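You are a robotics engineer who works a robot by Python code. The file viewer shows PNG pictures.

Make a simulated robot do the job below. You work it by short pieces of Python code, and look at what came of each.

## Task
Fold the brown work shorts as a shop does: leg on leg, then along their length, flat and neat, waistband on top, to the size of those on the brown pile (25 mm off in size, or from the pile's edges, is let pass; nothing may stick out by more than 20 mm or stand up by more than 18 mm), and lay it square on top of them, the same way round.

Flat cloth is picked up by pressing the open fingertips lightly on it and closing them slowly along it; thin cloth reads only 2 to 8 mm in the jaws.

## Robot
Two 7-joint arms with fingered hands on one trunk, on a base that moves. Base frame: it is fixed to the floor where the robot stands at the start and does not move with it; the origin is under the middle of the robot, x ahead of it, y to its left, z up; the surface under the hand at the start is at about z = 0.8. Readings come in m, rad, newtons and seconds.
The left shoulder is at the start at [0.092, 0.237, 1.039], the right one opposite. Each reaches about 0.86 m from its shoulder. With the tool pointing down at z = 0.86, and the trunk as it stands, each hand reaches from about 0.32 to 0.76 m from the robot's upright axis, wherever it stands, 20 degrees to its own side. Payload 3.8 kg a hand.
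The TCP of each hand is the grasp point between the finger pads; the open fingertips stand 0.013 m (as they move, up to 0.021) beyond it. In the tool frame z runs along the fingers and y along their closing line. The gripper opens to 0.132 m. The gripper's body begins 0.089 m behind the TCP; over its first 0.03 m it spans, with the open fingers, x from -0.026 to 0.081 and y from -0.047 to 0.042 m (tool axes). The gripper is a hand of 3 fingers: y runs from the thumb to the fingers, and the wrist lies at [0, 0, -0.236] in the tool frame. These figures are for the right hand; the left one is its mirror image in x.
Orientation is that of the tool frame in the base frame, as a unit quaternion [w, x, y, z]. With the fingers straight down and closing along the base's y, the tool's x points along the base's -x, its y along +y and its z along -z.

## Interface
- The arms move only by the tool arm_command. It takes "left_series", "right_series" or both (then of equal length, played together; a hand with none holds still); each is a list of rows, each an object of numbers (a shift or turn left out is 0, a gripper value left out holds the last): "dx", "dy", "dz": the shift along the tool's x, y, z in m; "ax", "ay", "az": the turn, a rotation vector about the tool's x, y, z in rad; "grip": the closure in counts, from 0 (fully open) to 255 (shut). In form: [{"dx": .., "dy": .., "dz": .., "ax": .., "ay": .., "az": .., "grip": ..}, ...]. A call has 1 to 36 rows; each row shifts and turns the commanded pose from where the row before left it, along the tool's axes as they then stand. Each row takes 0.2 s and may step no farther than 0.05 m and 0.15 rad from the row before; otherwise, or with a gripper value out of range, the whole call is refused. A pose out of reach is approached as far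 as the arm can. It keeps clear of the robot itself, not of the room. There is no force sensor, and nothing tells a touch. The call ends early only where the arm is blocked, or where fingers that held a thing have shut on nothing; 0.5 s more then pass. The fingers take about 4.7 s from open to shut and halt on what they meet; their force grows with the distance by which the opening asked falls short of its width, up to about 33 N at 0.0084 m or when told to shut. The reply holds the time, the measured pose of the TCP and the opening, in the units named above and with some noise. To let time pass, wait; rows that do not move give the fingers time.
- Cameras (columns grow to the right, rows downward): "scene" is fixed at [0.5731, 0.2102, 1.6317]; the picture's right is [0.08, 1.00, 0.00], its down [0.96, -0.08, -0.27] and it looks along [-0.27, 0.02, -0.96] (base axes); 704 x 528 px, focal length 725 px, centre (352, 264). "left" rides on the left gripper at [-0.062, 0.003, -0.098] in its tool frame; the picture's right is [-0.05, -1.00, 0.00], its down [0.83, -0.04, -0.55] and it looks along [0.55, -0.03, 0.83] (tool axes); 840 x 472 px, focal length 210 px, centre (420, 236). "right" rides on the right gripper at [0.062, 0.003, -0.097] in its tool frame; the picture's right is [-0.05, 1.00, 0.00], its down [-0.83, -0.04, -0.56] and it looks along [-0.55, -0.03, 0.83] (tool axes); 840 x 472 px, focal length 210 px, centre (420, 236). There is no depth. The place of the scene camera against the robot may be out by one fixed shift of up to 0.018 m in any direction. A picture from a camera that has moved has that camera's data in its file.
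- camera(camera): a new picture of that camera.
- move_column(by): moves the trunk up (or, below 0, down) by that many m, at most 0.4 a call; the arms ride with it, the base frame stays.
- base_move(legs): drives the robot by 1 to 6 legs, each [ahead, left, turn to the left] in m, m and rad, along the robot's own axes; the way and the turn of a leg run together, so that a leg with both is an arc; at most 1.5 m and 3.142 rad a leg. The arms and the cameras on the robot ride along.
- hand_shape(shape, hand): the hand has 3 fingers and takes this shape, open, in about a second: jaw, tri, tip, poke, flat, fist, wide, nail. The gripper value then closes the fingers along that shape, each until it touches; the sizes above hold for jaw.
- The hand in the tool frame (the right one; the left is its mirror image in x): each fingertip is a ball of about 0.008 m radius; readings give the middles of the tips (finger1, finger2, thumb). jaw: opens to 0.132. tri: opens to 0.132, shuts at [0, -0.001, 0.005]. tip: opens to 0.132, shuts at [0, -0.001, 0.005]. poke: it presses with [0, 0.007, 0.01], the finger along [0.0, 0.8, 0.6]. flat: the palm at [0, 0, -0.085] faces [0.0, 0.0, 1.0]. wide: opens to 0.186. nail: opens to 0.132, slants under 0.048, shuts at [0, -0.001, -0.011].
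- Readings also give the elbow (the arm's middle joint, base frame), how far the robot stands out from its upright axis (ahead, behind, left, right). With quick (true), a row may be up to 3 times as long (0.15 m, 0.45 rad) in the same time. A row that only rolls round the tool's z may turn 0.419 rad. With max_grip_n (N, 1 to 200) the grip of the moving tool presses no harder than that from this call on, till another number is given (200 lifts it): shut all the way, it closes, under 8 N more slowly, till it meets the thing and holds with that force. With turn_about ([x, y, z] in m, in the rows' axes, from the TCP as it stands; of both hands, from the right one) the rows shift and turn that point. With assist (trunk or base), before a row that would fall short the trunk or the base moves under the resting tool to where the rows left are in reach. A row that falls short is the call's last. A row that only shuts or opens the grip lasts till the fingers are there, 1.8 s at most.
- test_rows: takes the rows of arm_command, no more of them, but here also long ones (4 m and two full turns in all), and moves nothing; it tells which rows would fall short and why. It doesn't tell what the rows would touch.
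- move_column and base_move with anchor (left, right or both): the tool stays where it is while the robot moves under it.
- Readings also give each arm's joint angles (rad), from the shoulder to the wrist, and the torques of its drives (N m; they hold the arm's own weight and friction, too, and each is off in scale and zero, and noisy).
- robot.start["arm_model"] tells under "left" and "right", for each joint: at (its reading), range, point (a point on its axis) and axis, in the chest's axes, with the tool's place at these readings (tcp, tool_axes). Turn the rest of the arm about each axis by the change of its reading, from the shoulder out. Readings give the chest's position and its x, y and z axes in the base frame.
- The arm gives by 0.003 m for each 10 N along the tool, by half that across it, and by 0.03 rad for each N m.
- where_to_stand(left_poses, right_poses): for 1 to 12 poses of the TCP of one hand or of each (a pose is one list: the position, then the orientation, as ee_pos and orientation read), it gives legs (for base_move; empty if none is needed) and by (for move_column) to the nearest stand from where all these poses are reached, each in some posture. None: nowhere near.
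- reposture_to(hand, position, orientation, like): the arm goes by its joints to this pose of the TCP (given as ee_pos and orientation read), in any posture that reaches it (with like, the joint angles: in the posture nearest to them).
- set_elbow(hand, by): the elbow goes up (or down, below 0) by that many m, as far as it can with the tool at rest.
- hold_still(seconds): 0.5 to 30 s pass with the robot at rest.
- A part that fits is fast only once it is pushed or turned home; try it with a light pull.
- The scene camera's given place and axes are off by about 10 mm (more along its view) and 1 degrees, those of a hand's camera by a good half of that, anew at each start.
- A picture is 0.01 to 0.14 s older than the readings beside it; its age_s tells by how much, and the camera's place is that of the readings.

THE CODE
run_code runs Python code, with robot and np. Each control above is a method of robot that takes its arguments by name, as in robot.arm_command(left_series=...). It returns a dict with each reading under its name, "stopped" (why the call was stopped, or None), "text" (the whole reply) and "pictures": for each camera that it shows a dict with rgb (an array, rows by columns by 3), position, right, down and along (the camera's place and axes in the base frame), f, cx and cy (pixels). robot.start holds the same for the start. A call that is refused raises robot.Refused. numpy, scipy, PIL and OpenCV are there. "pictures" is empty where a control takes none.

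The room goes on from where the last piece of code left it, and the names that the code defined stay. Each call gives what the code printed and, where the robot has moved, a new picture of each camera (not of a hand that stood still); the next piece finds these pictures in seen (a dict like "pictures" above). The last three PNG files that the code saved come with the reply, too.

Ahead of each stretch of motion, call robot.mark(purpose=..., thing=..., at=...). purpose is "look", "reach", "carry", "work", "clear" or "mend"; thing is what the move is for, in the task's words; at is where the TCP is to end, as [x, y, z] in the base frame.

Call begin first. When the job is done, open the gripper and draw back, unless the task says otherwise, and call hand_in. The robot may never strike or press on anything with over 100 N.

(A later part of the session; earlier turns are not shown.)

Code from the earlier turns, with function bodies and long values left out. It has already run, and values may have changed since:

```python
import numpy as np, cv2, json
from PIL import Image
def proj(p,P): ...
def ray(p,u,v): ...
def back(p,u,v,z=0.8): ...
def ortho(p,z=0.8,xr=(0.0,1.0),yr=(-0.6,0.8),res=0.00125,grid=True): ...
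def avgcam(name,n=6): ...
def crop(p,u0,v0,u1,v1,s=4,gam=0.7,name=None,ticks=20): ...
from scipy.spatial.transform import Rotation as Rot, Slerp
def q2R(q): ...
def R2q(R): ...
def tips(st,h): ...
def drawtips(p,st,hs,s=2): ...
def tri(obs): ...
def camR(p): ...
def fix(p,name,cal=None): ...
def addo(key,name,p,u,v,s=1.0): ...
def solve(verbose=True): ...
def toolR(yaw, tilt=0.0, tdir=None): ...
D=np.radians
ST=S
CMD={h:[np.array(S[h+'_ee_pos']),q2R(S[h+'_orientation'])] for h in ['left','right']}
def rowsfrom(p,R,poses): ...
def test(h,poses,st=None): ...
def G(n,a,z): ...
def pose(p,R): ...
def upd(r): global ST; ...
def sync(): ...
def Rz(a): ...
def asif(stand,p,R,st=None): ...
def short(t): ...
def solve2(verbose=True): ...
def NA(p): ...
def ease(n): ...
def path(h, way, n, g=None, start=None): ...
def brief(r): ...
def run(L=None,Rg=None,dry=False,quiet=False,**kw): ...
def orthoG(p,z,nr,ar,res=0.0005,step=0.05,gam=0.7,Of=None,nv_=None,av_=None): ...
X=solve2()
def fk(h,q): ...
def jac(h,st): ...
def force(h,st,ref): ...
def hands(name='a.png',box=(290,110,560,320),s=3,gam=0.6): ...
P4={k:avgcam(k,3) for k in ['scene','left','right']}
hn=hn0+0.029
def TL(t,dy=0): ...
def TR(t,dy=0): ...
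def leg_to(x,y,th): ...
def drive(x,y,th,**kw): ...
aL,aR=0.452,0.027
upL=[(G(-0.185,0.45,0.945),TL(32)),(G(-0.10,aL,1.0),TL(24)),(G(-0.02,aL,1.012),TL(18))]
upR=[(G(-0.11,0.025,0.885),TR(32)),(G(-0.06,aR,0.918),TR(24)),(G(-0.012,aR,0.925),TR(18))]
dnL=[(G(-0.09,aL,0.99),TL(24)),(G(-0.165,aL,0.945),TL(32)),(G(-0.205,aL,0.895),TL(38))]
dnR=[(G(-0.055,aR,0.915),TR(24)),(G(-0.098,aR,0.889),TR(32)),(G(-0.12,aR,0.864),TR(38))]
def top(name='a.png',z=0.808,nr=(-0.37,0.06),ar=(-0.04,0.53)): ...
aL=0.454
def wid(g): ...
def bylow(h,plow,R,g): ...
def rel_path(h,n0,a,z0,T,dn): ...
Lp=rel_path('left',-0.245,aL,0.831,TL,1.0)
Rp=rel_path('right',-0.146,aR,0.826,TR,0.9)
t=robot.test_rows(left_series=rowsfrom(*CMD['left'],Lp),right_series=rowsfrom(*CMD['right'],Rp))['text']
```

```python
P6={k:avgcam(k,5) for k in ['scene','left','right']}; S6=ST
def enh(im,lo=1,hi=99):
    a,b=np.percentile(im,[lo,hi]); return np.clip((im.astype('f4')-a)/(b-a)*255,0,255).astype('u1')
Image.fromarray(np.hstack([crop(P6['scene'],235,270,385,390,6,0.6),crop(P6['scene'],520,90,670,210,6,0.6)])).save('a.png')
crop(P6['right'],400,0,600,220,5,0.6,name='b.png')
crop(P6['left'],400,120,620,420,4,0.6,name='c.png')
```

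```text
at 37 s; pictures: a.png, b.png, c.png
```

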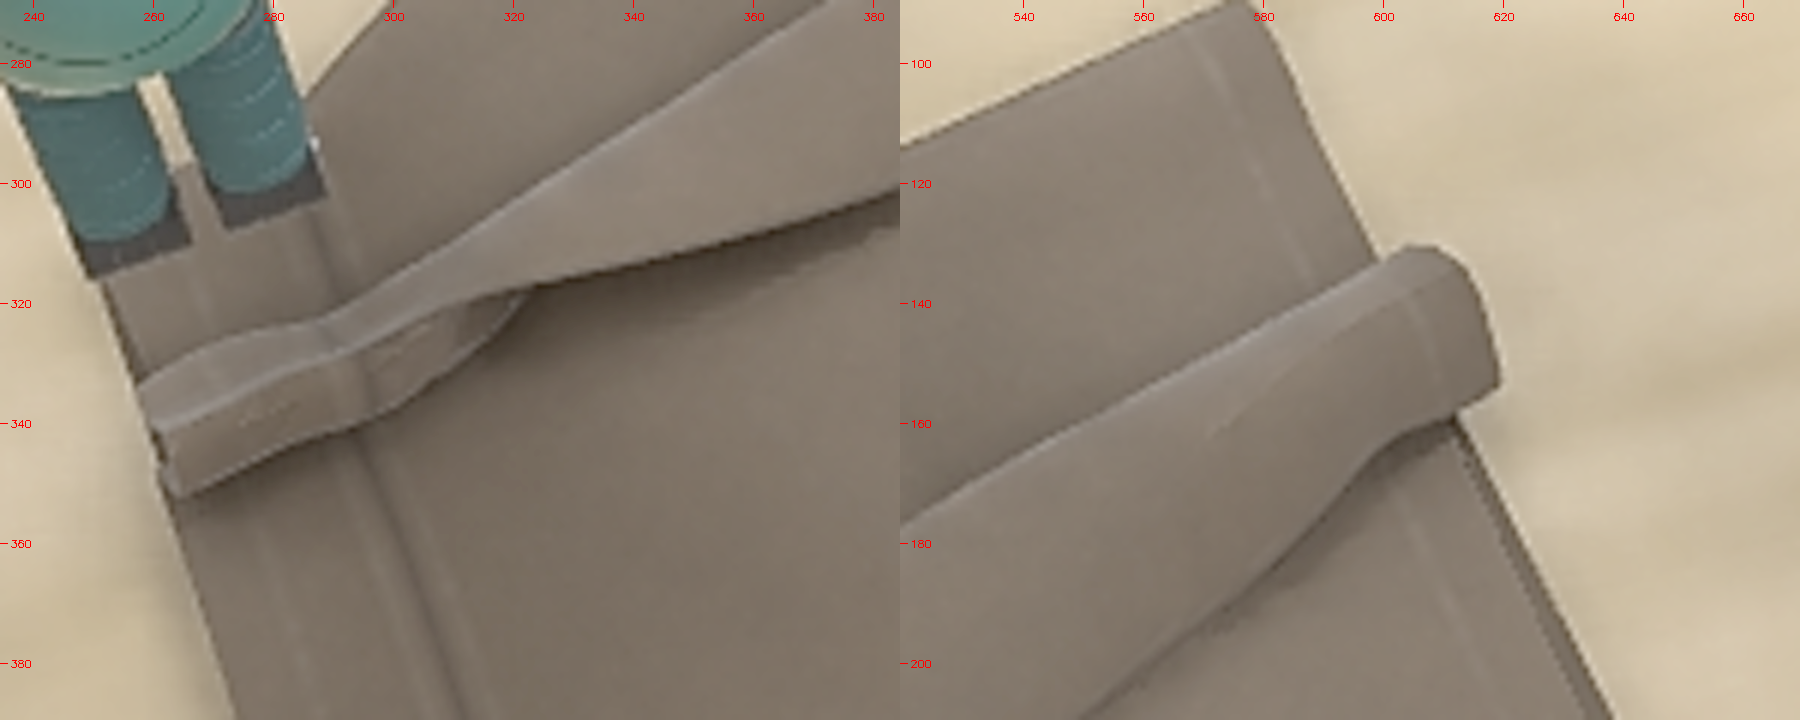

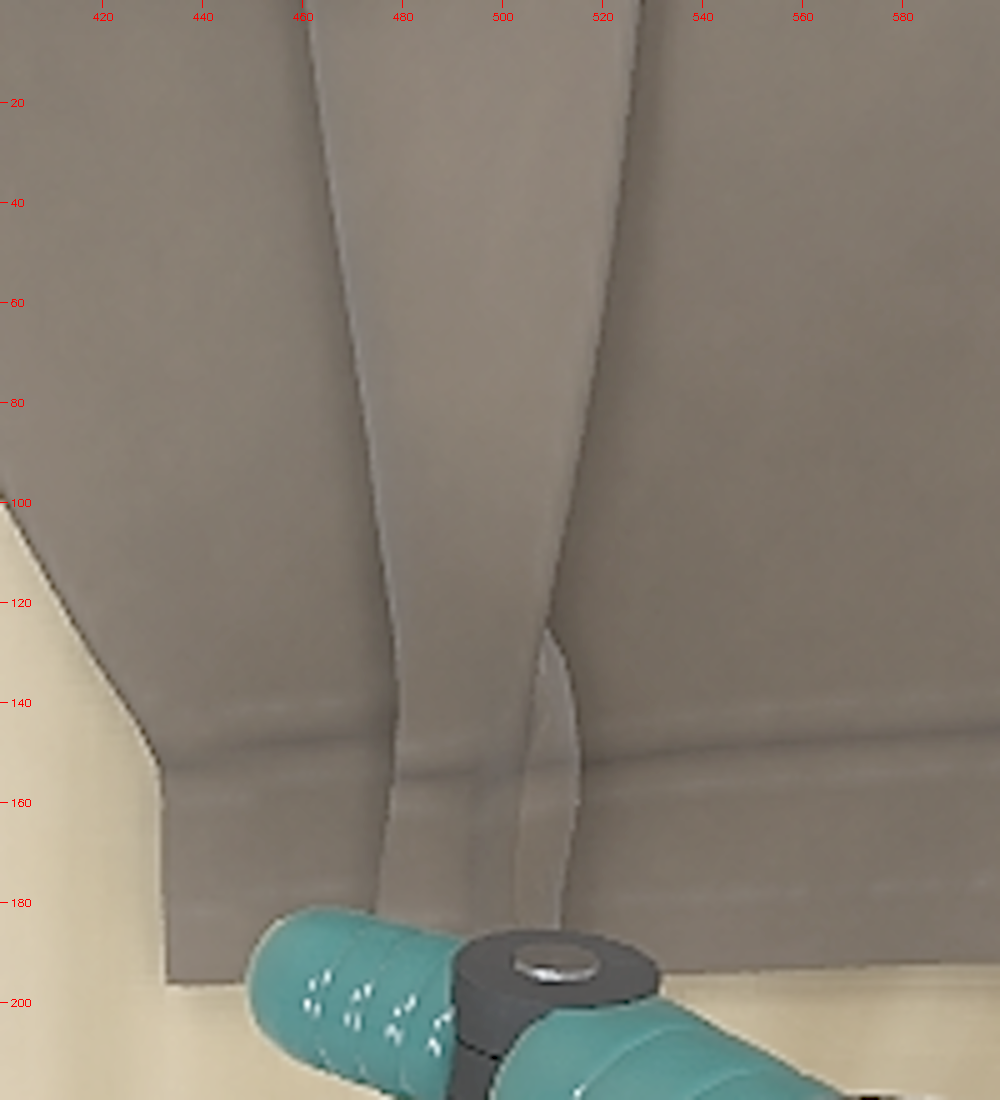

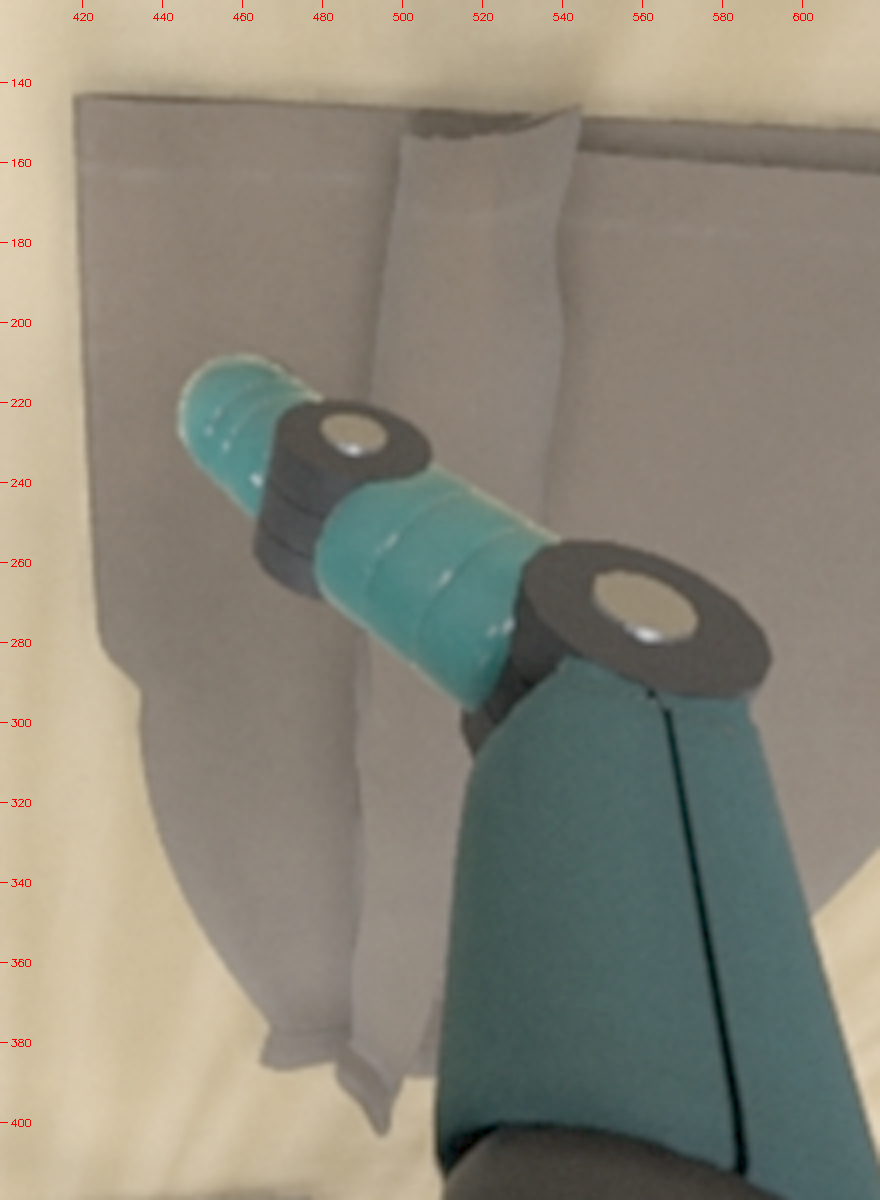

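```python
F6={k:fix(P6[k],k) for k in P6}
def T3(o): X_,e=tri(o); return NA(X_),e
print('flap hem corner',T3([(F6['scene'],619.5,153),(F6['left'],545,145)]))
print('lower hem outer',T3([(F6['scene'],577,89.5),(F6['left'],418,143)]))
print('lower hem inner',T3([(F6['scene'],680,294),(F6['left'],730,158)]))
print('notch',T3([(F6['scene'],450,159),(F6['left'],434.5,292)]))
print('flap waist top',T3([(F6['scene'],260,341),(F6['left'],495,403)]))
print('waist seam lower',T3([(fix(P4['scene'],'scene'),282,292),(F6['right'],432,153)]))
print('waist corner lower',T3([(fix(P4['scene'],'scene'),248,304.5),(F6['right'],432.5,196.5)]))
print('waist fold corner',T3([(F6['scene'],304,474),(F6['right'],667,193)]))
print('flap seam top',T3([(F6['scene'],290,328),(F6['right'],504,154)]))
for z in [0.800,0.805,0.81,0.815]:
    a=back(F6['left'],418,143,z); b=back(F6['left'],730,158,z); print(z,np.linalg.norm(a-b).round(4),NA(a),NA(b))
print(np.linalg.norm(back(F6['scene'],577,89.5,0.806)-back(F6['scene'],680,294,0.806)))
crop(P6['left'],680,130,780,200,8,0.6,name='a.png'); crop(P6['scene'],620,250,704,320,8,0.6,name='b.png')
```

```text
flap hem corner (array([-0.2144,  0.4829,  0.8191]), [[0.6, 0.1], [-0.9, 0.6]])
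lower hem outer (array([-0.3168,  0.4783,  0.8038]), [[-0.6, -0.5], [1.0, -0.5]])
lower hem inner (array([-0.0334,  0.4774,  0.8053]), [[0.2, -0.0], [-0.4, 0.2]])
notch (array([-0.2856,  0.29  ,  0.805 ]), [[-1.1, -1.4], [1.4, -0.6]])
flap waist top (array([-0.145 ,  0.0035,  0.8371]), [[0.9, 1.0], [-0.7, 0.3]])
waist seam lower (array([-0.1968,  0.0431,  0.8102]), [[-0.6, -0.2], [0.5, -0.8]])
waist corner lower (array([-0.1976,  0.0021,  0.8051]), [[-0.3, -0.2], [0.4, -0.3]])
waist fold corner (array([ 1.200e-03, -3.000e-04,  8.214e-01]), [[-0.4, 0.0], [0.4, -0.4]])
flap seam top (array([-0.1476,  0.041 ,  0.8346]), [[2.8, 0.2], [-2.2, 4.2]])
0.8 0.2921 [-0.3176  0.4772  0.8   ] [-0.0256  0.4766  0.8   ]
0.805 0.2849 [-0.3177  0.4781  0.805 ] [-0.0328  0.4775  0.805 ]
0.81 0.2777 [-0.3177  0.4789  0.81  ] [-0.04    0.4784  0.81  ]
0.815 0.2705 [-0.3177  0.4798  0.815 ] [-0.0472  0.4792  0.815 ]
0.28161415548913427
at 37 s; pictures: a.png, b.png
```

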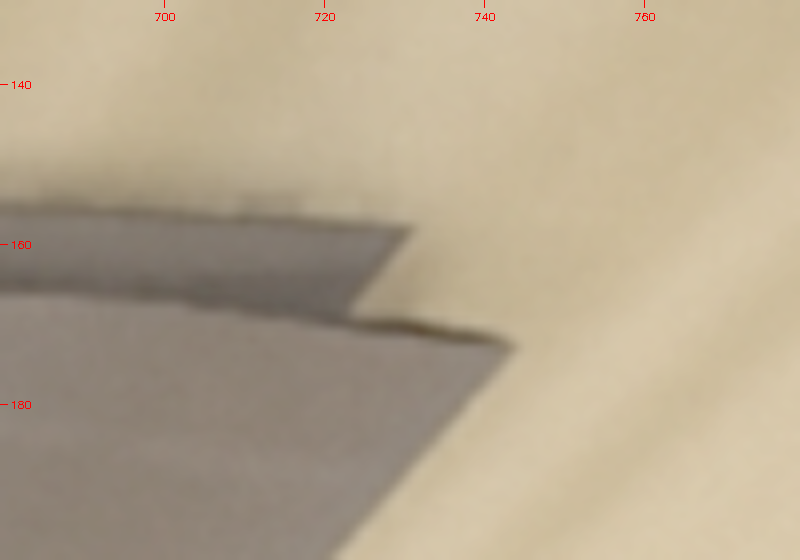

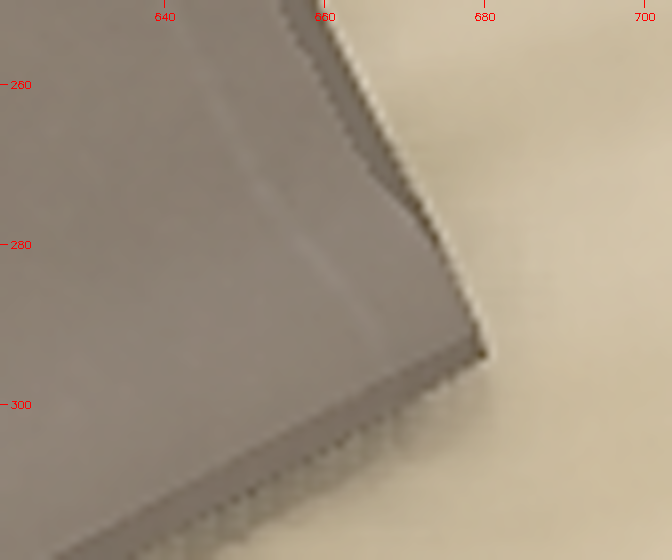

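```python
def tipsof(g): 
    y=wid(g)/2+0.008; return np.array([[0.012,y,0.005],[-0.012,y,0.005],[0,-y,0.004]])
def comb(h,n,a,zb,dyaw,tilt=20,g=0):
    yaw=hn+D(dyaw)+(np.pi/2 if h=='left' else -np.pi/2)
    R=toolR(yaw,D(-tilt),hn+D(dyaw)); tp=tipsof(g)
    z=(tp@R.T)[:,2]; roll=(z[2]-z[:2].min())/(2*tp[0,1])
    for s in [1,-1]:
        R2=Rot.from_rotvec(s*roll*np.array([np.cos(hn+D(dyaw)),np.sin(hn+D(dyaw)),0])).as_matrix()@R; z=(tp@R2.T)[:,2]
        if abs(z[2]-z[:2].min())<0.001: break
    return G(n,a,zb+0.008-z.min()),R2
L1=path('left',[comb('left',-0.22,0.41,0.895,50,8),comb('left',-0.14,0.365,0.85,10)],14,g=0); 
R1=path('right',[comb('right',-0.16,0.08,0.895,50,8),comb('right',-0.10,0.122,0.85,4)],14,g=0)
L1+=path('left',[comb('left',-0.143,0.365,0.817,10)],4,start=L1[-1]); R1+=path('right',[comb('right',-0.103,0.122,0.815,4)],4,start=R1[-1])
L2=path('left',[comb('left',-0.335,0.365,0.815,8)],13,start=L1[-1]); R2=path('right',[comb('right',-0.27,0.11,0.8145,22)],13,start=R1[-1])
t=robot.test_rows(left_series=rowsfrom(*CMD['left'],L1+L2),right_series=rowsfrom(*CMD['right'],R1+R2))['text']; print(t)
for nm,pp in [('L',L1[-1]),('R',R1[-1]),('L',L2[-1]),('R',R2[-1])]: print(nm,[NA(x) for x in pp[0]+tipsof(0)@pp[1].T])
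if t.startswith('every'):
    robot.mark(purpose='mend',thing='stroke the curled edge of the shorts flat',at=L2[-1][0].tolist())
    run(L1,R1)
```

```text
every row is in reach
left fingertips at the last pose, as now bent (base frame): [[0.161, 0.45, 0.821], [0.14, 0.441, 0.83], [0.171, 0.401, 0.825]]
right fingertips at the last pose, as now bent (base frame): [[0.317, 0.184, 0.821], [0.299, 0.171, 0.829], [0.278, 0.216, 0.824]]
L [array([-0.1686,  0.4356,  0.8332]), array([-0.1465,  0.4398,  0.825 ]), array([-0.1315,  0.2921,  0.825 ])]
R [array([-0.0883,  0.0486,  0.823 ]), array([-0.1108,  0.0473,  0.8312]), array([-0.1095,  0.1956,  0.823 ])]
L [array([-0.3582,  0.4364,  0.8312]), array([-0.3359,  0.4399,  0.823 ]), array([-0.3261,  0.2917,  0.823 ])]
R [array([-0.2333,  0.0447,  0.8225]), array([-0.2543,  0.0365,  0.8307]), array([-0.2989,  0.1779,  0.8225])]
t=41.2 stopped=None base=[-0.097, 0.1172, 0.352] chest=[-0.0818, 0.1192, 1.1481]
 left p=[0.3468, 0.4769, 0.8312] err=[-0.1 -0.6 -0.1] rot=[-0.002 -0.     0.007] w=0.1302 tips=[[-0.0123, 0.0741, 0.0054], [0.0119, 0.0732, 0.0047], [-0.0008, -0.0763, 0.0042]]
    q=[1.492, 0.691, -1.103, 0.998, -1.58, 1.775, -0.845] tq=[17.97, 6.72, 5.65, 1.26, 0.16, 0.27, 0.01] elbow=[0.1278, 0.551, 1.084]
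 right p=[0.4517, 0.2547, 0.8294] err=[-0.3 -0.1  0.1] rot=[-0.001 -0.003 -0.003] w=0.1319 tips=[[0.0119, 0.0738, 0.0049], [-0.0116, 0.0747, 0.0049], [-0.0007, -0.0745, 0.004]]
    q=[1.738, 0.14, -1.306, 0.225, -1.494, 1.731, -1.133] tq=[19.06, 6.21, 1.56, 0.44, 0.35, 0.3, 0.14] elbow=[0.2961, 0.1037, 1.103]
at 41 s; pictures: scene, right, left
```

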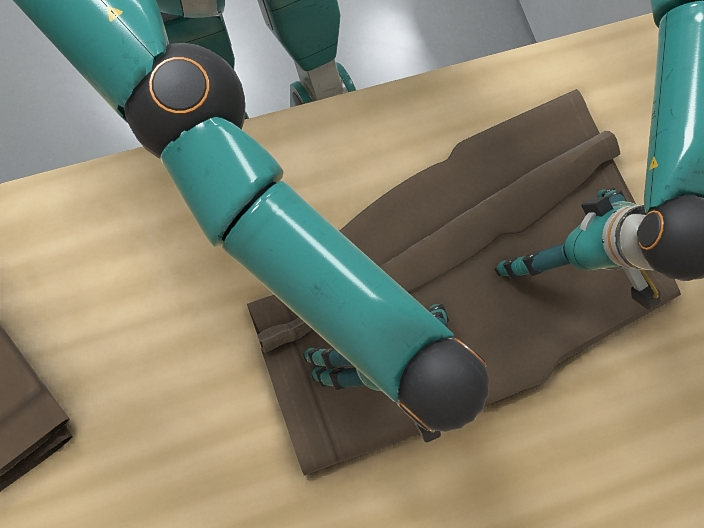

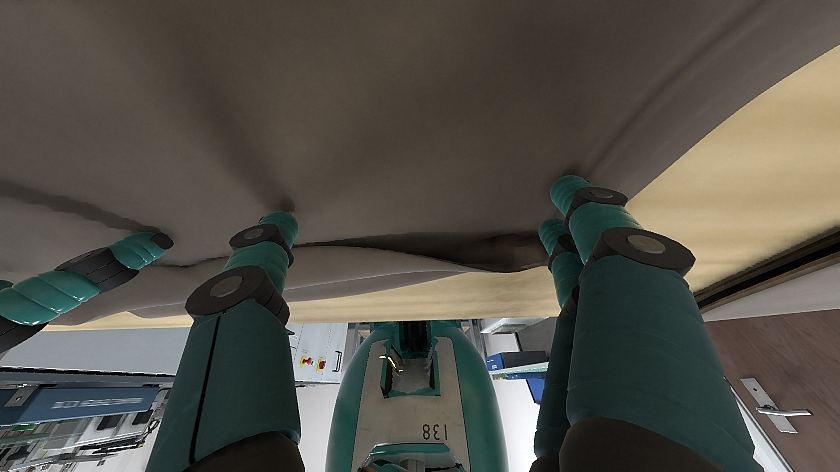

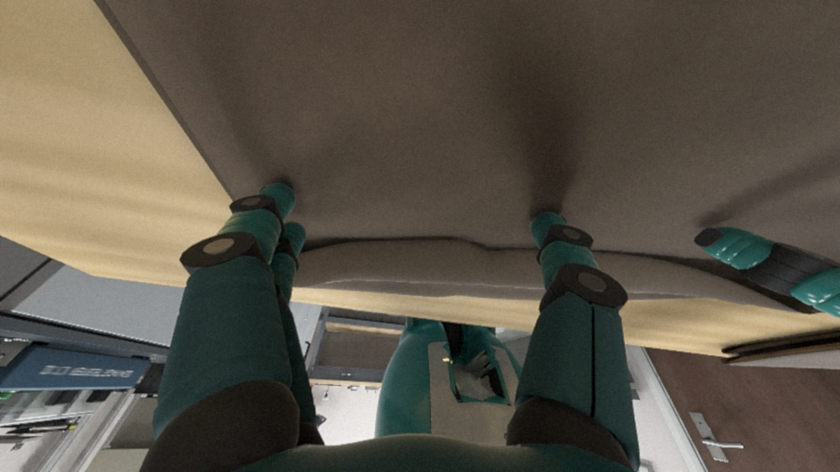

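```python
L2=path('left',[comb('left',-0.235,0.365,0.8145,9)],7); R2=path('right',[comb('right',-0.182,0.116,0.8138,13)],7)
run(L2,R2); top();
```

```text
t=43.0 stopped=None base=[-0.0971, 0.1172, 0.352] chest=[-0.0821, 0.1191, 1.1482]
 left p=[0.2582, 0.4516, 0.8294] err=[-0.2 -0.7  0.6] rot=[ 0.004 -0.004  0.005] w=0.1302 tips=[[-0.0123, 0.0741, 0.0054], [0.0119, 0.0732, 0.0047], [-0.0008, -0.0763, 0.0042]]
    q=[1.339, 0.915, -1.065, 1.56, -1.538, 1.737, -0.557] tq=[14.58, 6.79, 6.91, 1.18, 0.29, 0.26, -0.04] elbow=[0.066, 0.6089, 1.0741]
 right p=[0.3775, 0.228, 0.8279] err=[-0.2  0.6 -0.2] rot=[0.001 0.001 0.002] w=0.1319 tips=[[0.0119, 0.0738, 0.0049], [-0.0116, 0.0747, 0.0049], [-0.0007, -0.0745, 0.004]]
    q=[1.614, 0.496, -1.302, 1.148, -1.478, 1.695, -0.738] tq=[16.72, 4.57, 5.88, 0.93, 0.57, 0.34, 0.17] elbow=[0.3471, -0.006, 1.0951]
at 43 s; pictures: scene, right, left, a.png
```

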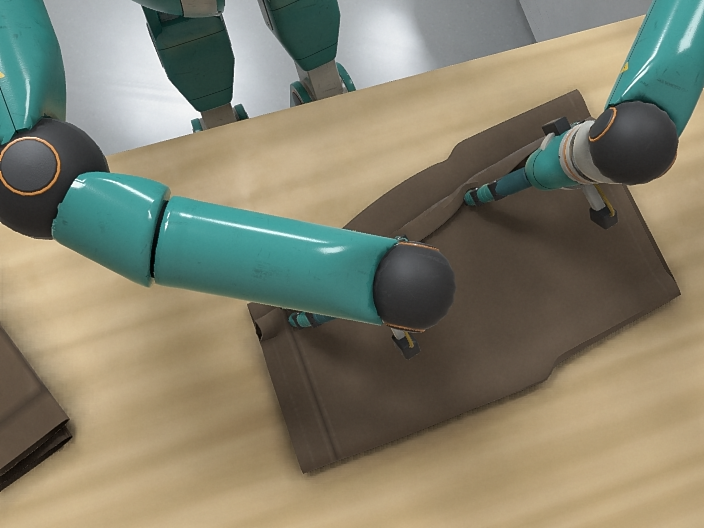

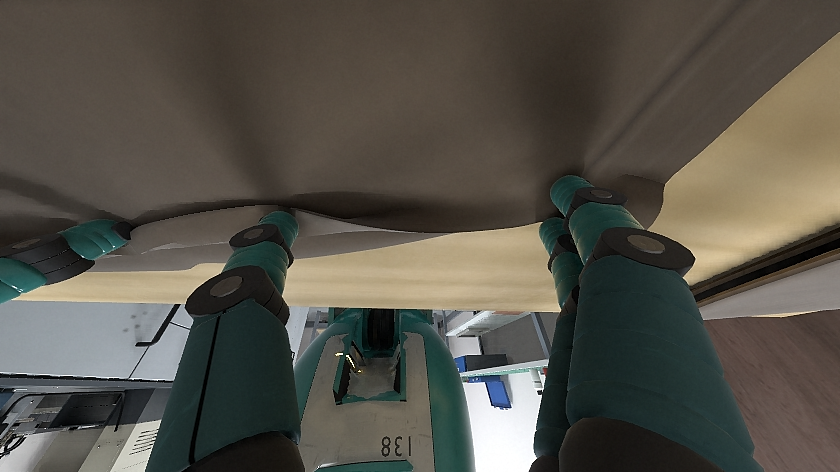

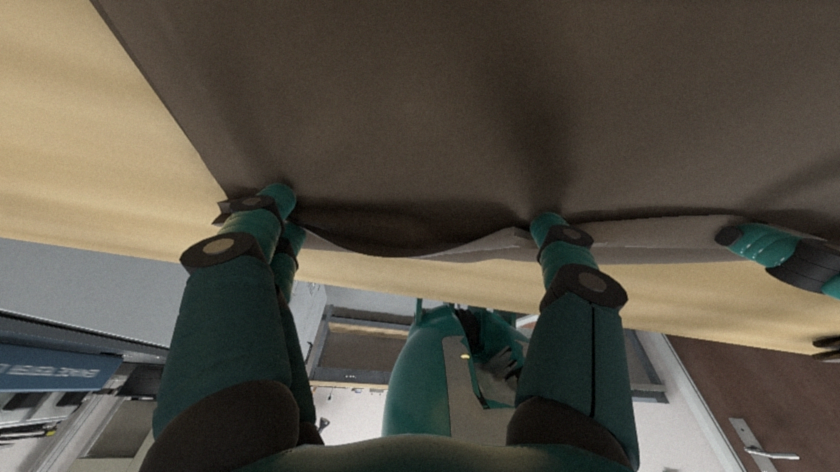

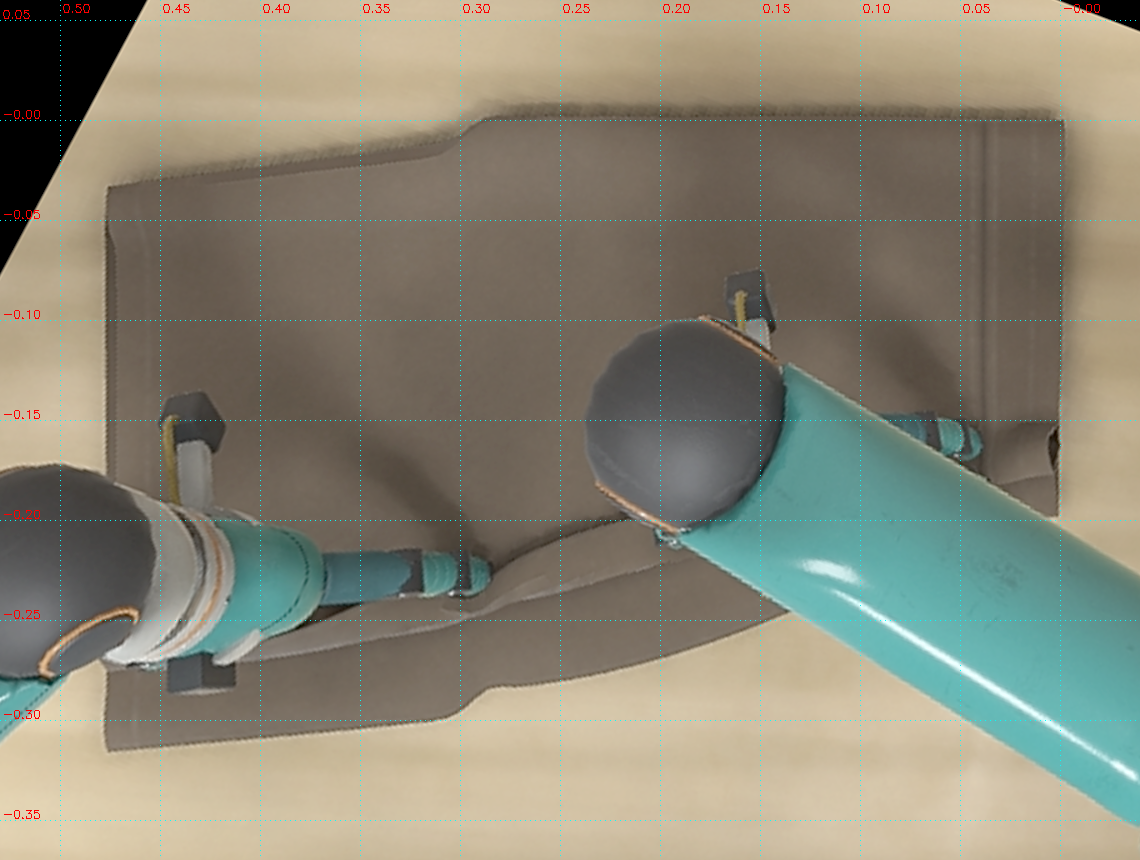

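```python
L2=path('left',[comb('left',-0.315,0.365,0.8145,8),comb('left',-0.35,0.365,0.82,8),comb('left',-0.36,0.365,0.87,5,12)],13); R2=path('right',[comb('right',-0.255,0.11,0.8138,20),comb('right',-0.285,0.11,0.819,22),comb('right',-0.295,0.115,0.87,15,12)],13)
t=robot.test_rows(left_series=rowsfrom(*CMD['left'],L2),right_series=rowsfrom(*CMD['right'],R2))['text']; print(t)
if t.startswith('every'): run(L2,R2); top();
```

```text
every row is in reach
left fingertips at the last pose, as now bent (base frame): [[0.121, 0.49, 0.878], [0.1, 0.482, 0.883], [0.164, 0.347, 0.878]]
right fingertips at the last pose, as now bent (base frame): [[0.317, 0.138, 0.878], [0.296, 0.126, 0.883], [0.23, 0.26, 0.878]]
t=46.0 stopped=None base=[-0.0971, 0.1172, 0.352] chest=[-0.0818, 0.1192, 1.1482]
 left p=[0.1376, 0.4172, 0.8839] err=[-0.6 -0.8  0.3] rot=[-0.    -0.002  0.005] w=0.1319 tips=[[-0.0117, 0.0754, 0.0055], [0.0119, 0.0732, 0.0047], [-0.0007, -0.0754, 0.0049]]
    q=[1.246, 1.199, -0.951, 2.26, -1.504, 1.681, -0.22] tq=[11.3, 6.14, 6.09, 0.57, 0.24, 0.14, -0.03] elbow=[-0.0089, 0.658, 1.107]
 right p=[0.2694, 0.1957, 0.8831] err=[ 0.1  0.3 -0.5] rot=[ 0.002 -0.001 -0.   ] w=0.1319 tips=[[0.0119, 0.0738, 0.0049], [-0.0116, 0.0747, 0.0049], [-0.0007, -0.0745, 0.004]]
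    q=[1.613, 0.709, -1.239, 1.878, -1.496, 1.642, -0.255] tq=[14.94, 4.64, 5.94, 0.59, 0.53, 0.13, 0.1] elbow=[0.3609, -0.069, 1.1179]
at 46 s; pictures: scene, right, left, a.png
```

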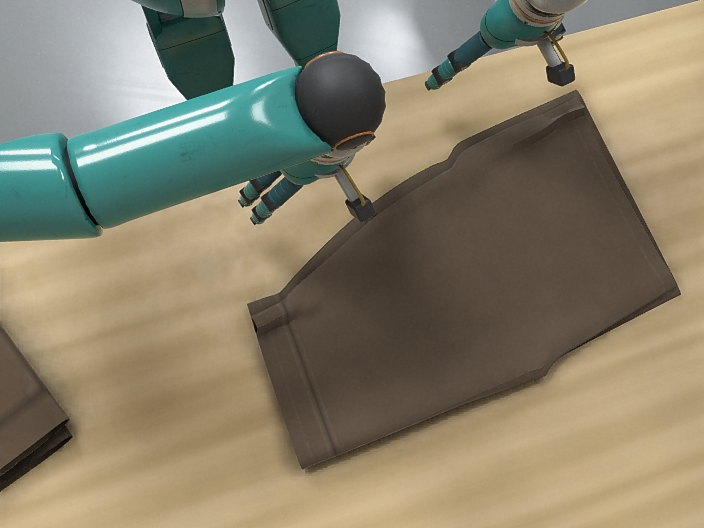

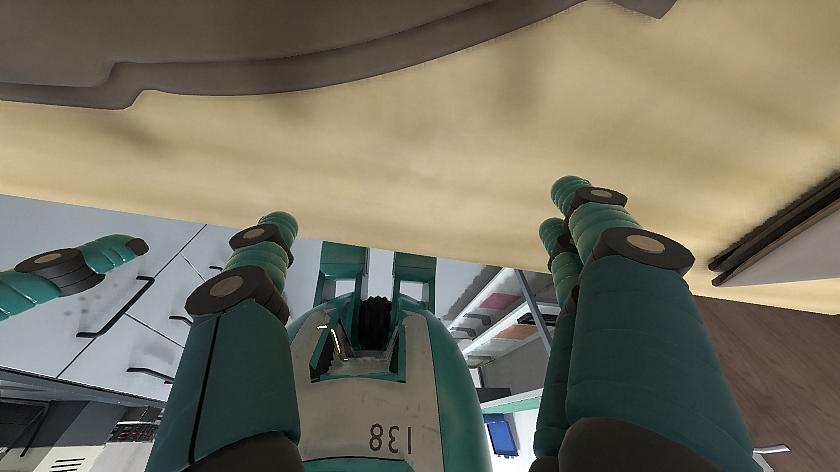

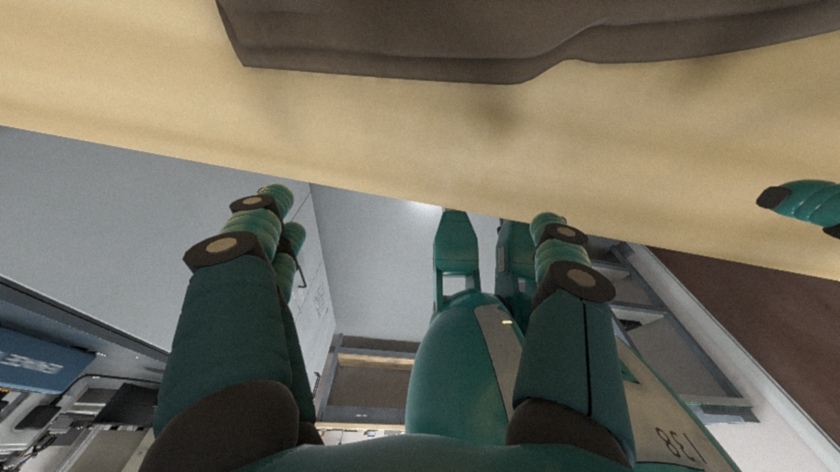

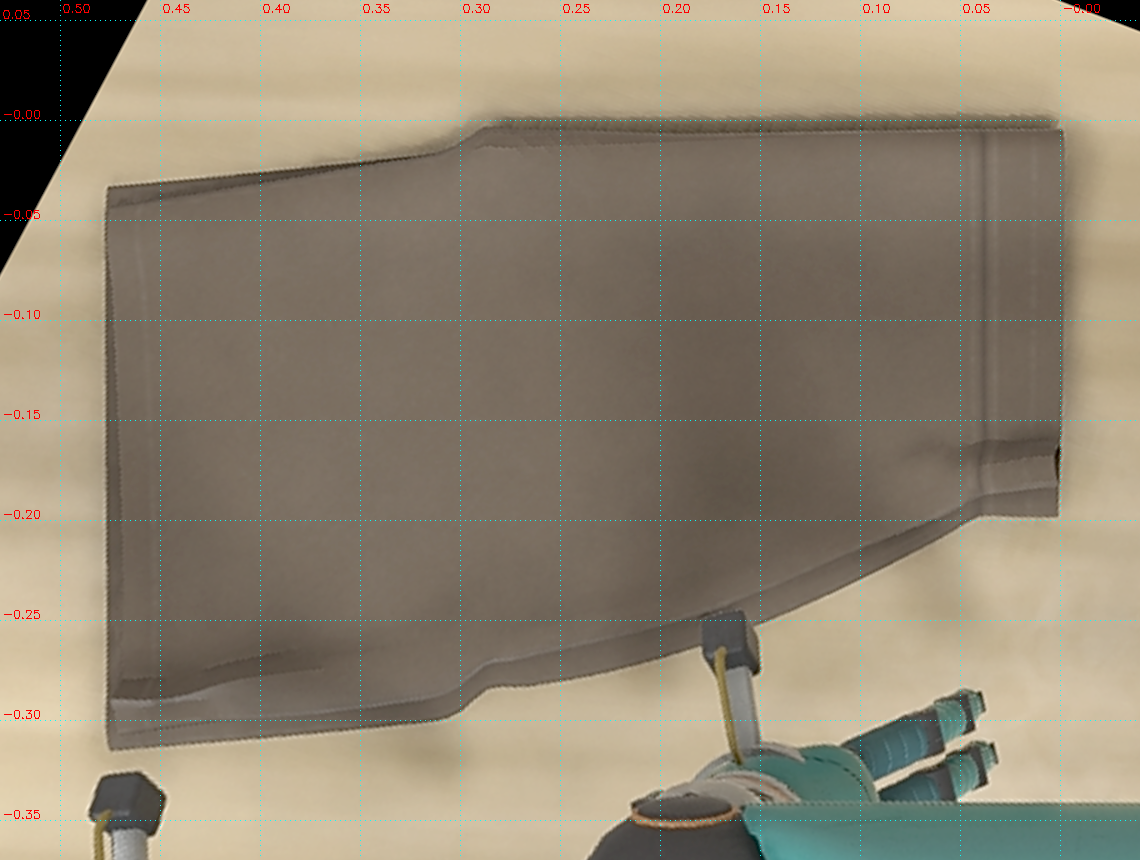

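```python
P7={k:avgcam(k,5) for k in ['scene','left','right']}; S7=ST; F7={k:fix(P7[k],k) for k in P7}
def con(im,lo=40,hi=170): return np.clip((im.astype('f4')-lo)/(hi-lo)*255,0,255).astype('u1')
Image.fromarray(con(np.hstack([crop(P7['scene'],235,260,355,380,7,1),crop(P7['scene'],490,70,610,190,7,1)]),20,150)).save('a.png')
Image.fromarray(con(crop(P7['scene'],280,320,620,490,5,1),20,150)).save('b.png')
# pile frame
zp=0.833
A_,B_,C_,D_,H_=[X[k] for k in ['pA','pB','pC','pD','pH']]
w=(A_-D_)[:2]; w/=np.linalg.norm(w); print('AD heading',np.degrees(np.arctan2(w[1],w[0])))
e=(C_-D_)[:2]; e/=np.linalg.norm(e); print('DC heading',np.degrees(np.arctan2(e[1],e[0])))
e2=(B_-A_)[:2]; print('AB heading',np.degrees(np.arctan2(e2[1],e2[0])))
u=np.array([w[1],-w[0]])
for k in ['pA','pB','pC','pD','pH','pS']: print(k,((X[k]-D_)[:2]@w).round(4),((X[k]-D_)[:2]@u).round(4),X[k][2].round(4))
```

```text
AD heading 35.40380430628572
DC heading -56.20402421241558
AB heading -56.86449792409887
pA 0.2656 0.0 0.83
pB 0.2581 0.1889 0.8336
pC -0.0076 0.269 0.8362
pD 0.0 0.0 0.8352
pH 0.1741 0.3104 0.824
pS 0.2219 0.0014 0.8318
at 46 s; pictures: a.png, b.png
```

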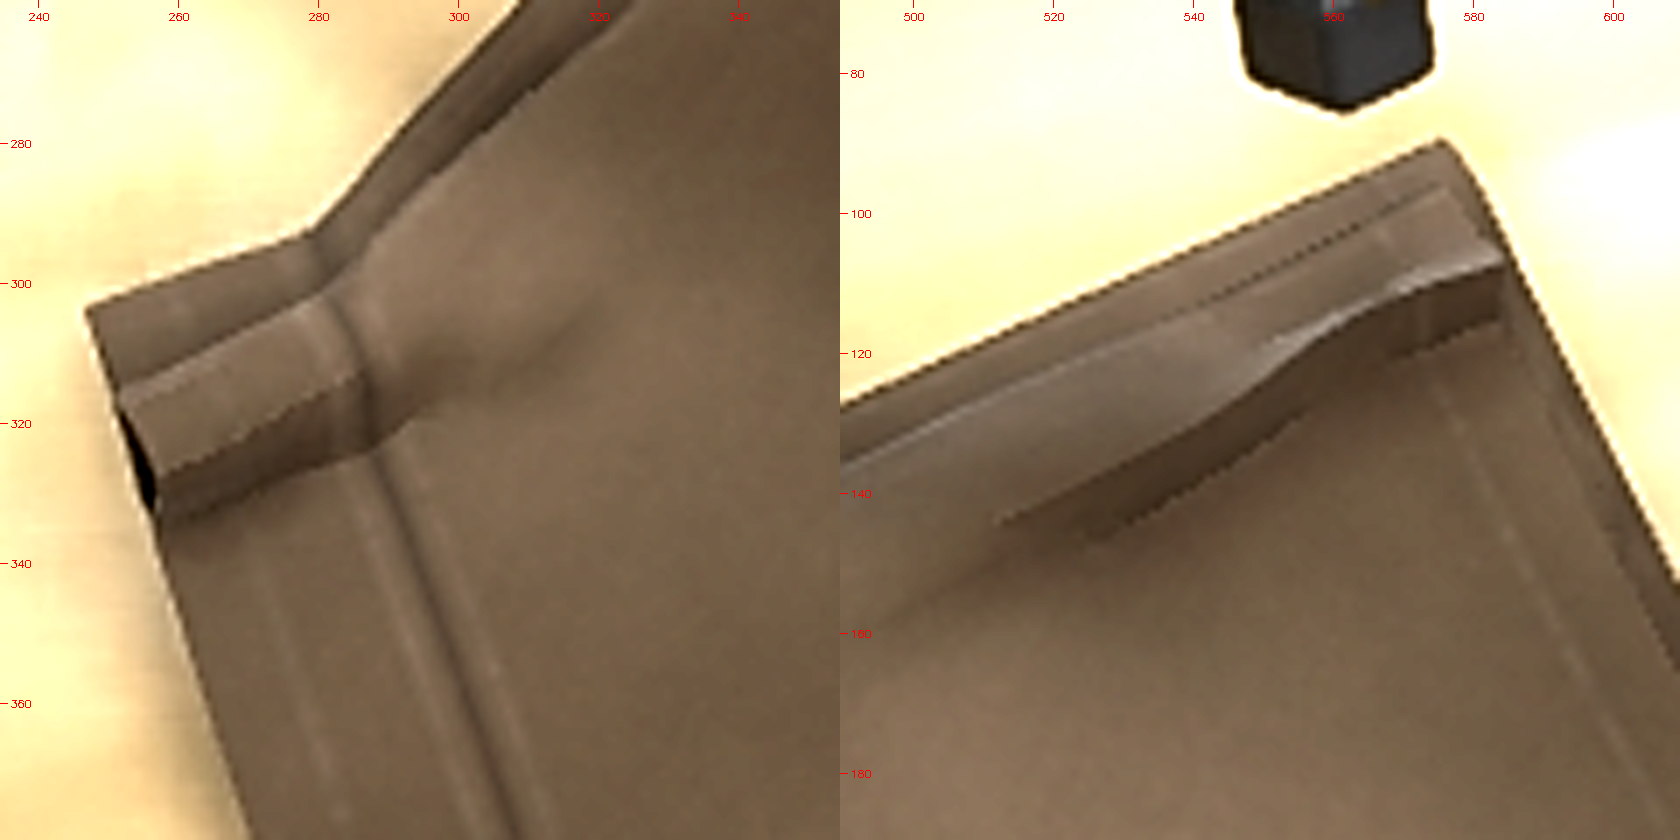

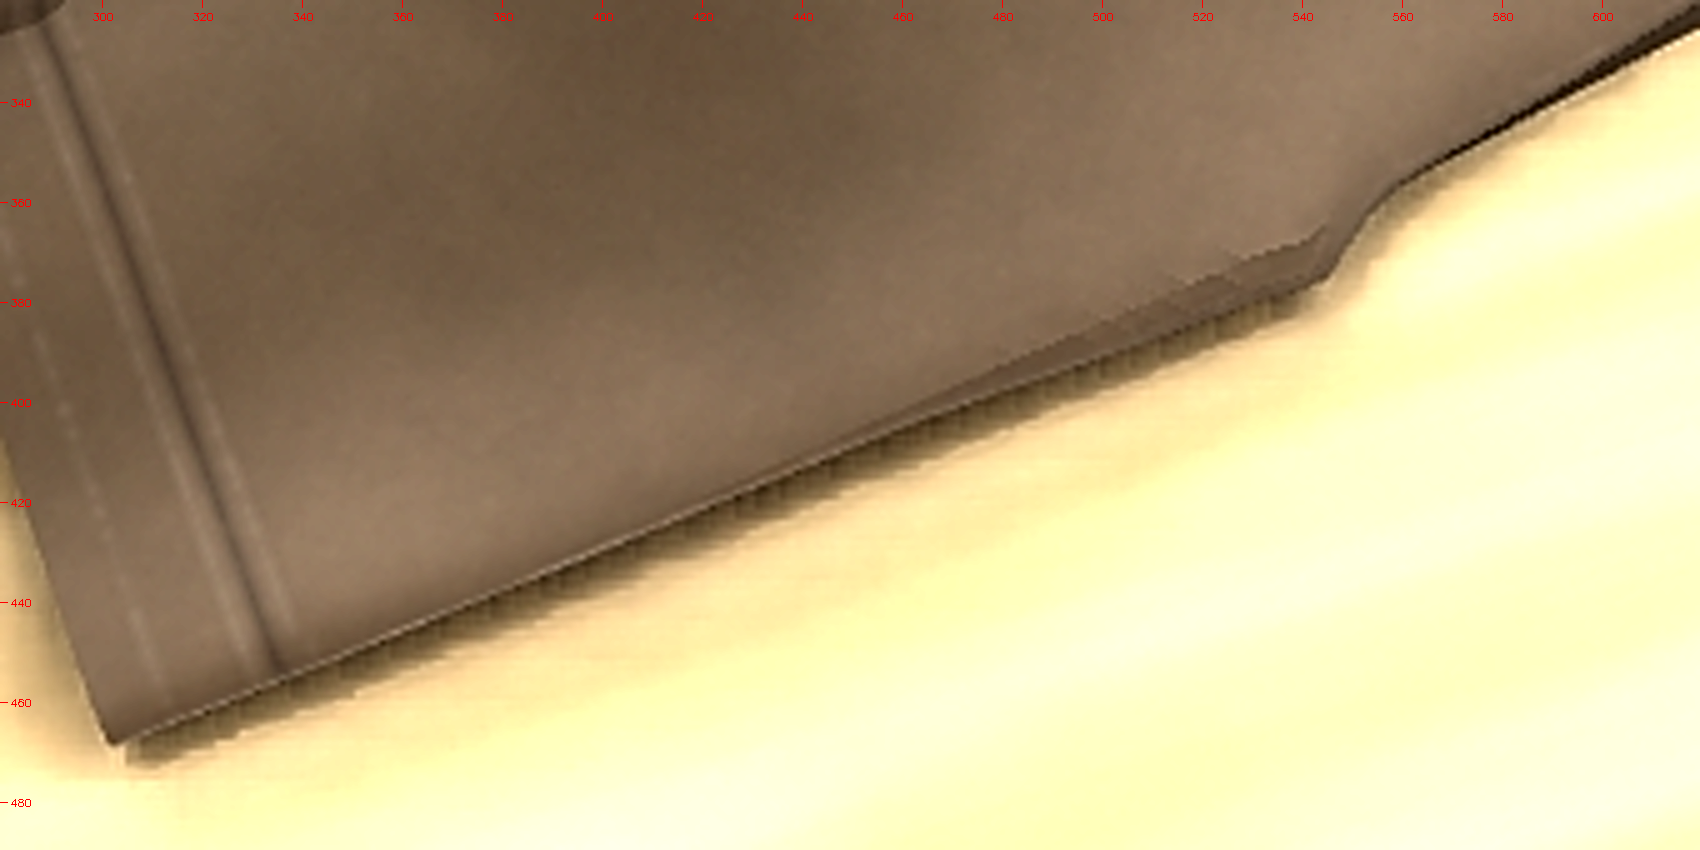

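```python
aF=0.270; nL,nR=-0.033,-0.246
QL=toolR(hn+np.pi/2); QR=toolR(hn-np.pi/2)
Lp=path('left',[(G(-0.17,0.36,0.905),QL),(G(nL-0.02,aF+0.02,0.885),QL),(G(nL,aF,0.85),QL)],14,g=139)
Rp=path('right',[(G(-0.285,0.15,0.89),toolR(hn-np.pi/2+0.15,D(-6),hn)),(G(nR-0.005,aF-0.025,0.875),QR),(G(nR,aF,0.85),QR)],14,g=139)
t=robot.test_rows(left_series=rowsfrom(*CMD['left'],Lp+[(G(nL,aF,0.815),QL)]),right_series=rowsfrom(*CMD['right'],Rp+[(G(nR,aF,0.815),QR)]))['text']; print(t)
print(min(np.linalg.norm(a[0]-b[0]) for a,b in zip(Lp,Rp)))
if t.startswith('every'):
    robot.mark(purpose='reach',thing='the shorts at the line of the second fold',at=G(nL,aF,0.825).tolist())
    run(Lp,Rp); top();
```

```text
every row is in reach
left fingertips at the last pose, as now bent (base frame): [[0.469, 0.491, 0.81], [0.447, 0.484, 0.81], [0.499, 0.344, 0.81]]
right fingertips at the last pose, as now bent (base frame): [[0.306, 0.29, 0.81], [0.283, 0.284, 0.81], [0.253, 0.43, 0.811]]
0.1845986539051765
t=49.3 stopped=None base=[-0.097, 0.1172, 0.352] chest=[-0.0819, 0.1192, 1.1482]
 left p=[0.478, 0.4155, 0.8509] err=[-0.7 -0.8  0.9] rot=[-0.002  0.002  0.005] w=0.0595 tips=[[-0.0117, 0.037, 0.0048], [0.0119, 0.0371, 0.0049], [0.0004, -0.0387, 0.0044]]
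    q=[1.66, 0.4, -1.101, 0.665, -1.801, 1.532, -1.047] tq=[18.89, 5.77, 4.07, 1.47, -0.11, -0.11, 0.05] elbow=[0.183, 0.4589, 1.106]
 right p=[0.2744, 0.3583, 0.8503] err=[0.5 0.4 0.3] rot=[-0.004 -0.001  0.007] w=0.0598 tips=[[0.0115, 0.0377, 0.0049], [-0.0117, 0.037, 0.0046], [0.0001, -0.0392, 0.004]]
    q=[1.716, 0.286, -1.316, 1.421, -1.717, 1.517, -0.026] tq=[15.47, 4.98, 6.08, 1.38, 0.08, -0.13, 0.14] elbow=[0.3219, 0.0649, 1.108]
at 49 s; pictures: scene, right, left, a.png
```

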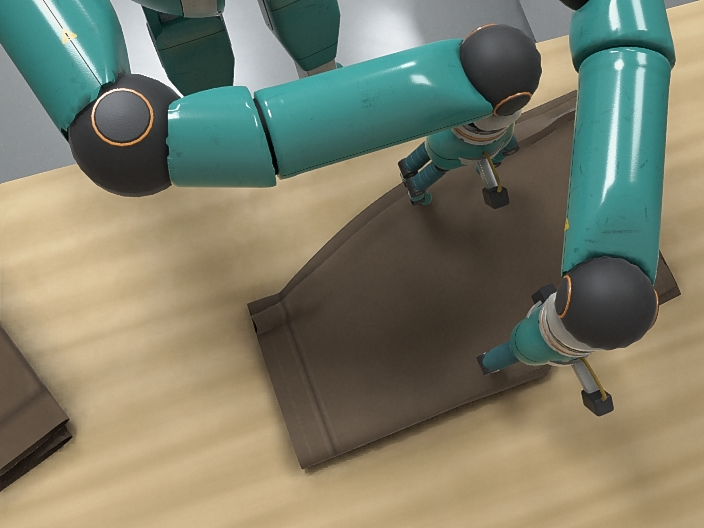

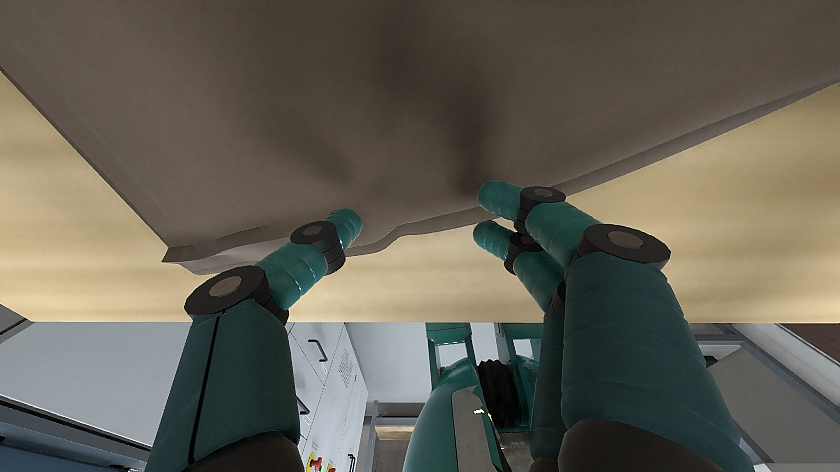

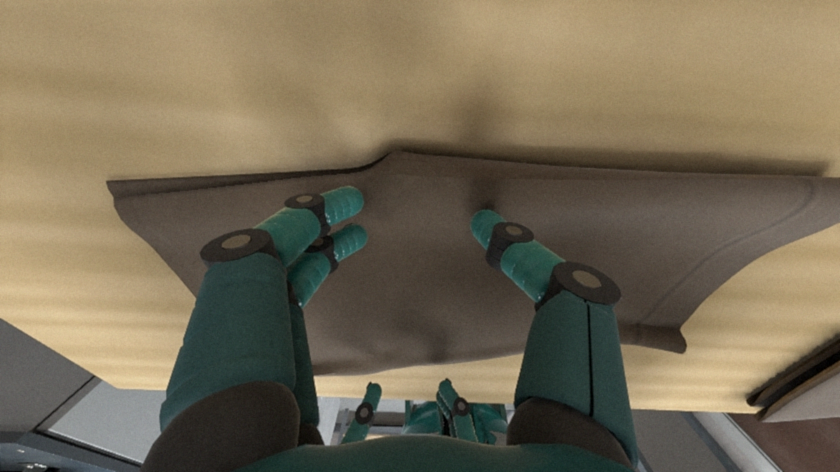

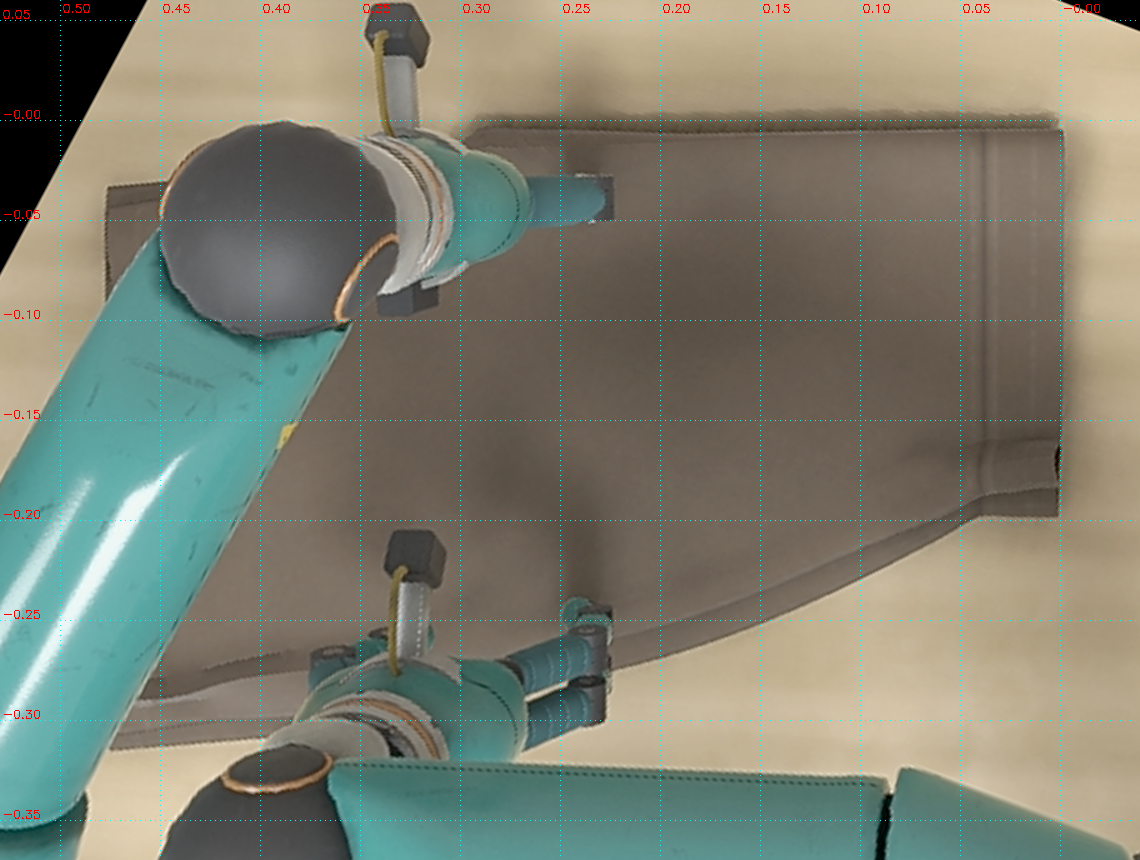

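```python
P8={k:avgcam(k,3) for k in ['left','right']}
a=orthoG(fix(P8['left'],'left'),0.812,(-0.15,0.06),(0.12,0.5)); b=orthoG(fix(P8['right'],'right'),0.807,(-0.35,-0.14),(0.12,0.5))
Image.fromarray(np.vstack([a,b])).save('b.png')
ref=ST
z={'left':0.829,'right':0.824}
run(path('left',[(G(nL,aF,z['left']),QL)],3),path('right',[(G(nR,aF,z['right']),QR)],3),quiet=True)
for i in range(4):
    e={h:ST[h+'_ee_pos'][2]-z[h] for h in z}
    print(z,[(h,round(e[h],4),force(h,ST,ref).round(1)) for h in z])
    if all(v>0.0022 for v in e.values()): break
    for h in z:
        if e[h]<=0.0022: z[h]-=0.003 if e[h]<0.0012 else 0.002
    run([(G(nL,aF,z['left']),QL)],[(G(nR,aF,z['right']),QR)],quiet=True)
print(brief(ST)); hands();
```

```text
{'left': 0.829, 'right': 0.824} [('left', 0.0004, array([-0.3,  1.1,  1.1])), ('right', -0.0003, array([ 0.6, -2. ,  2.4]))]
{'left': 0.826, 'right': 0.821} [('left', 0.0018, array([0.1, 1.2, 2.4])), ('right', 0.0, array([ 0.5, -1.4,  1.8]))]
{'left': 0.824, 'right': 0.818} [('left', 0.0031, array([-0.9,  1. ,  6.1])), ('right', 0.0004, array([ 1.4, -0.7,  1.2]))]
{'left': 0.824, 'right': 0.815} [('left', 0.0034, array([-0.4,  1. ,  6.7])), ('right', 0.0022, array([ 0.1, -3. ,  7. ]))]
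t=51.8 stopped=None base=[-0.0971, 0.1172, 0.352] chest=[-0.0828, 0.1187, 1.1482]
 left p=[0.4787, 0.4152, 0.8274] err=[-0.  -1.1  3.4] rot=[ 0.004 -0.001  0.007] w=0.0598 tips=[[-0.0116, 0.0371, 0.0046], [0.012, 0.0378, 0.0052], [0.0004, -0.0387, 0.0044]]
    q=[1.641, 0.361, -1.115, 0.604, -1.81, 1.487, -1.075] tq=[15.46, 3.76, 2.82, 0.6, 0.07, -0.14, -0.03] elbow=[0.184, 0.449, 1.096]
 right p=[0.2737, 0.3589, 0.8172] err=[-0.2  1.   2.2] rot=[-0.002 -0.    -0.003] w=0.0598 tips=[[0.0115, 0.0377, 0.0049], [-0.0114, 0.0382, 0.0053], [0.0001, -0.0392, 0.004]]
    q=[1.67, 0.262, -1.354, 1.382, -1.759, 1.468, -0.033] tq=[13.76, 3.17, 4.25, 0.17, 0.17, -0.22, 0.02] elbow=[0.317, 0.0662, 1.0901]
at 52 s; pictures: scene, right, left, b.png, a.png
```

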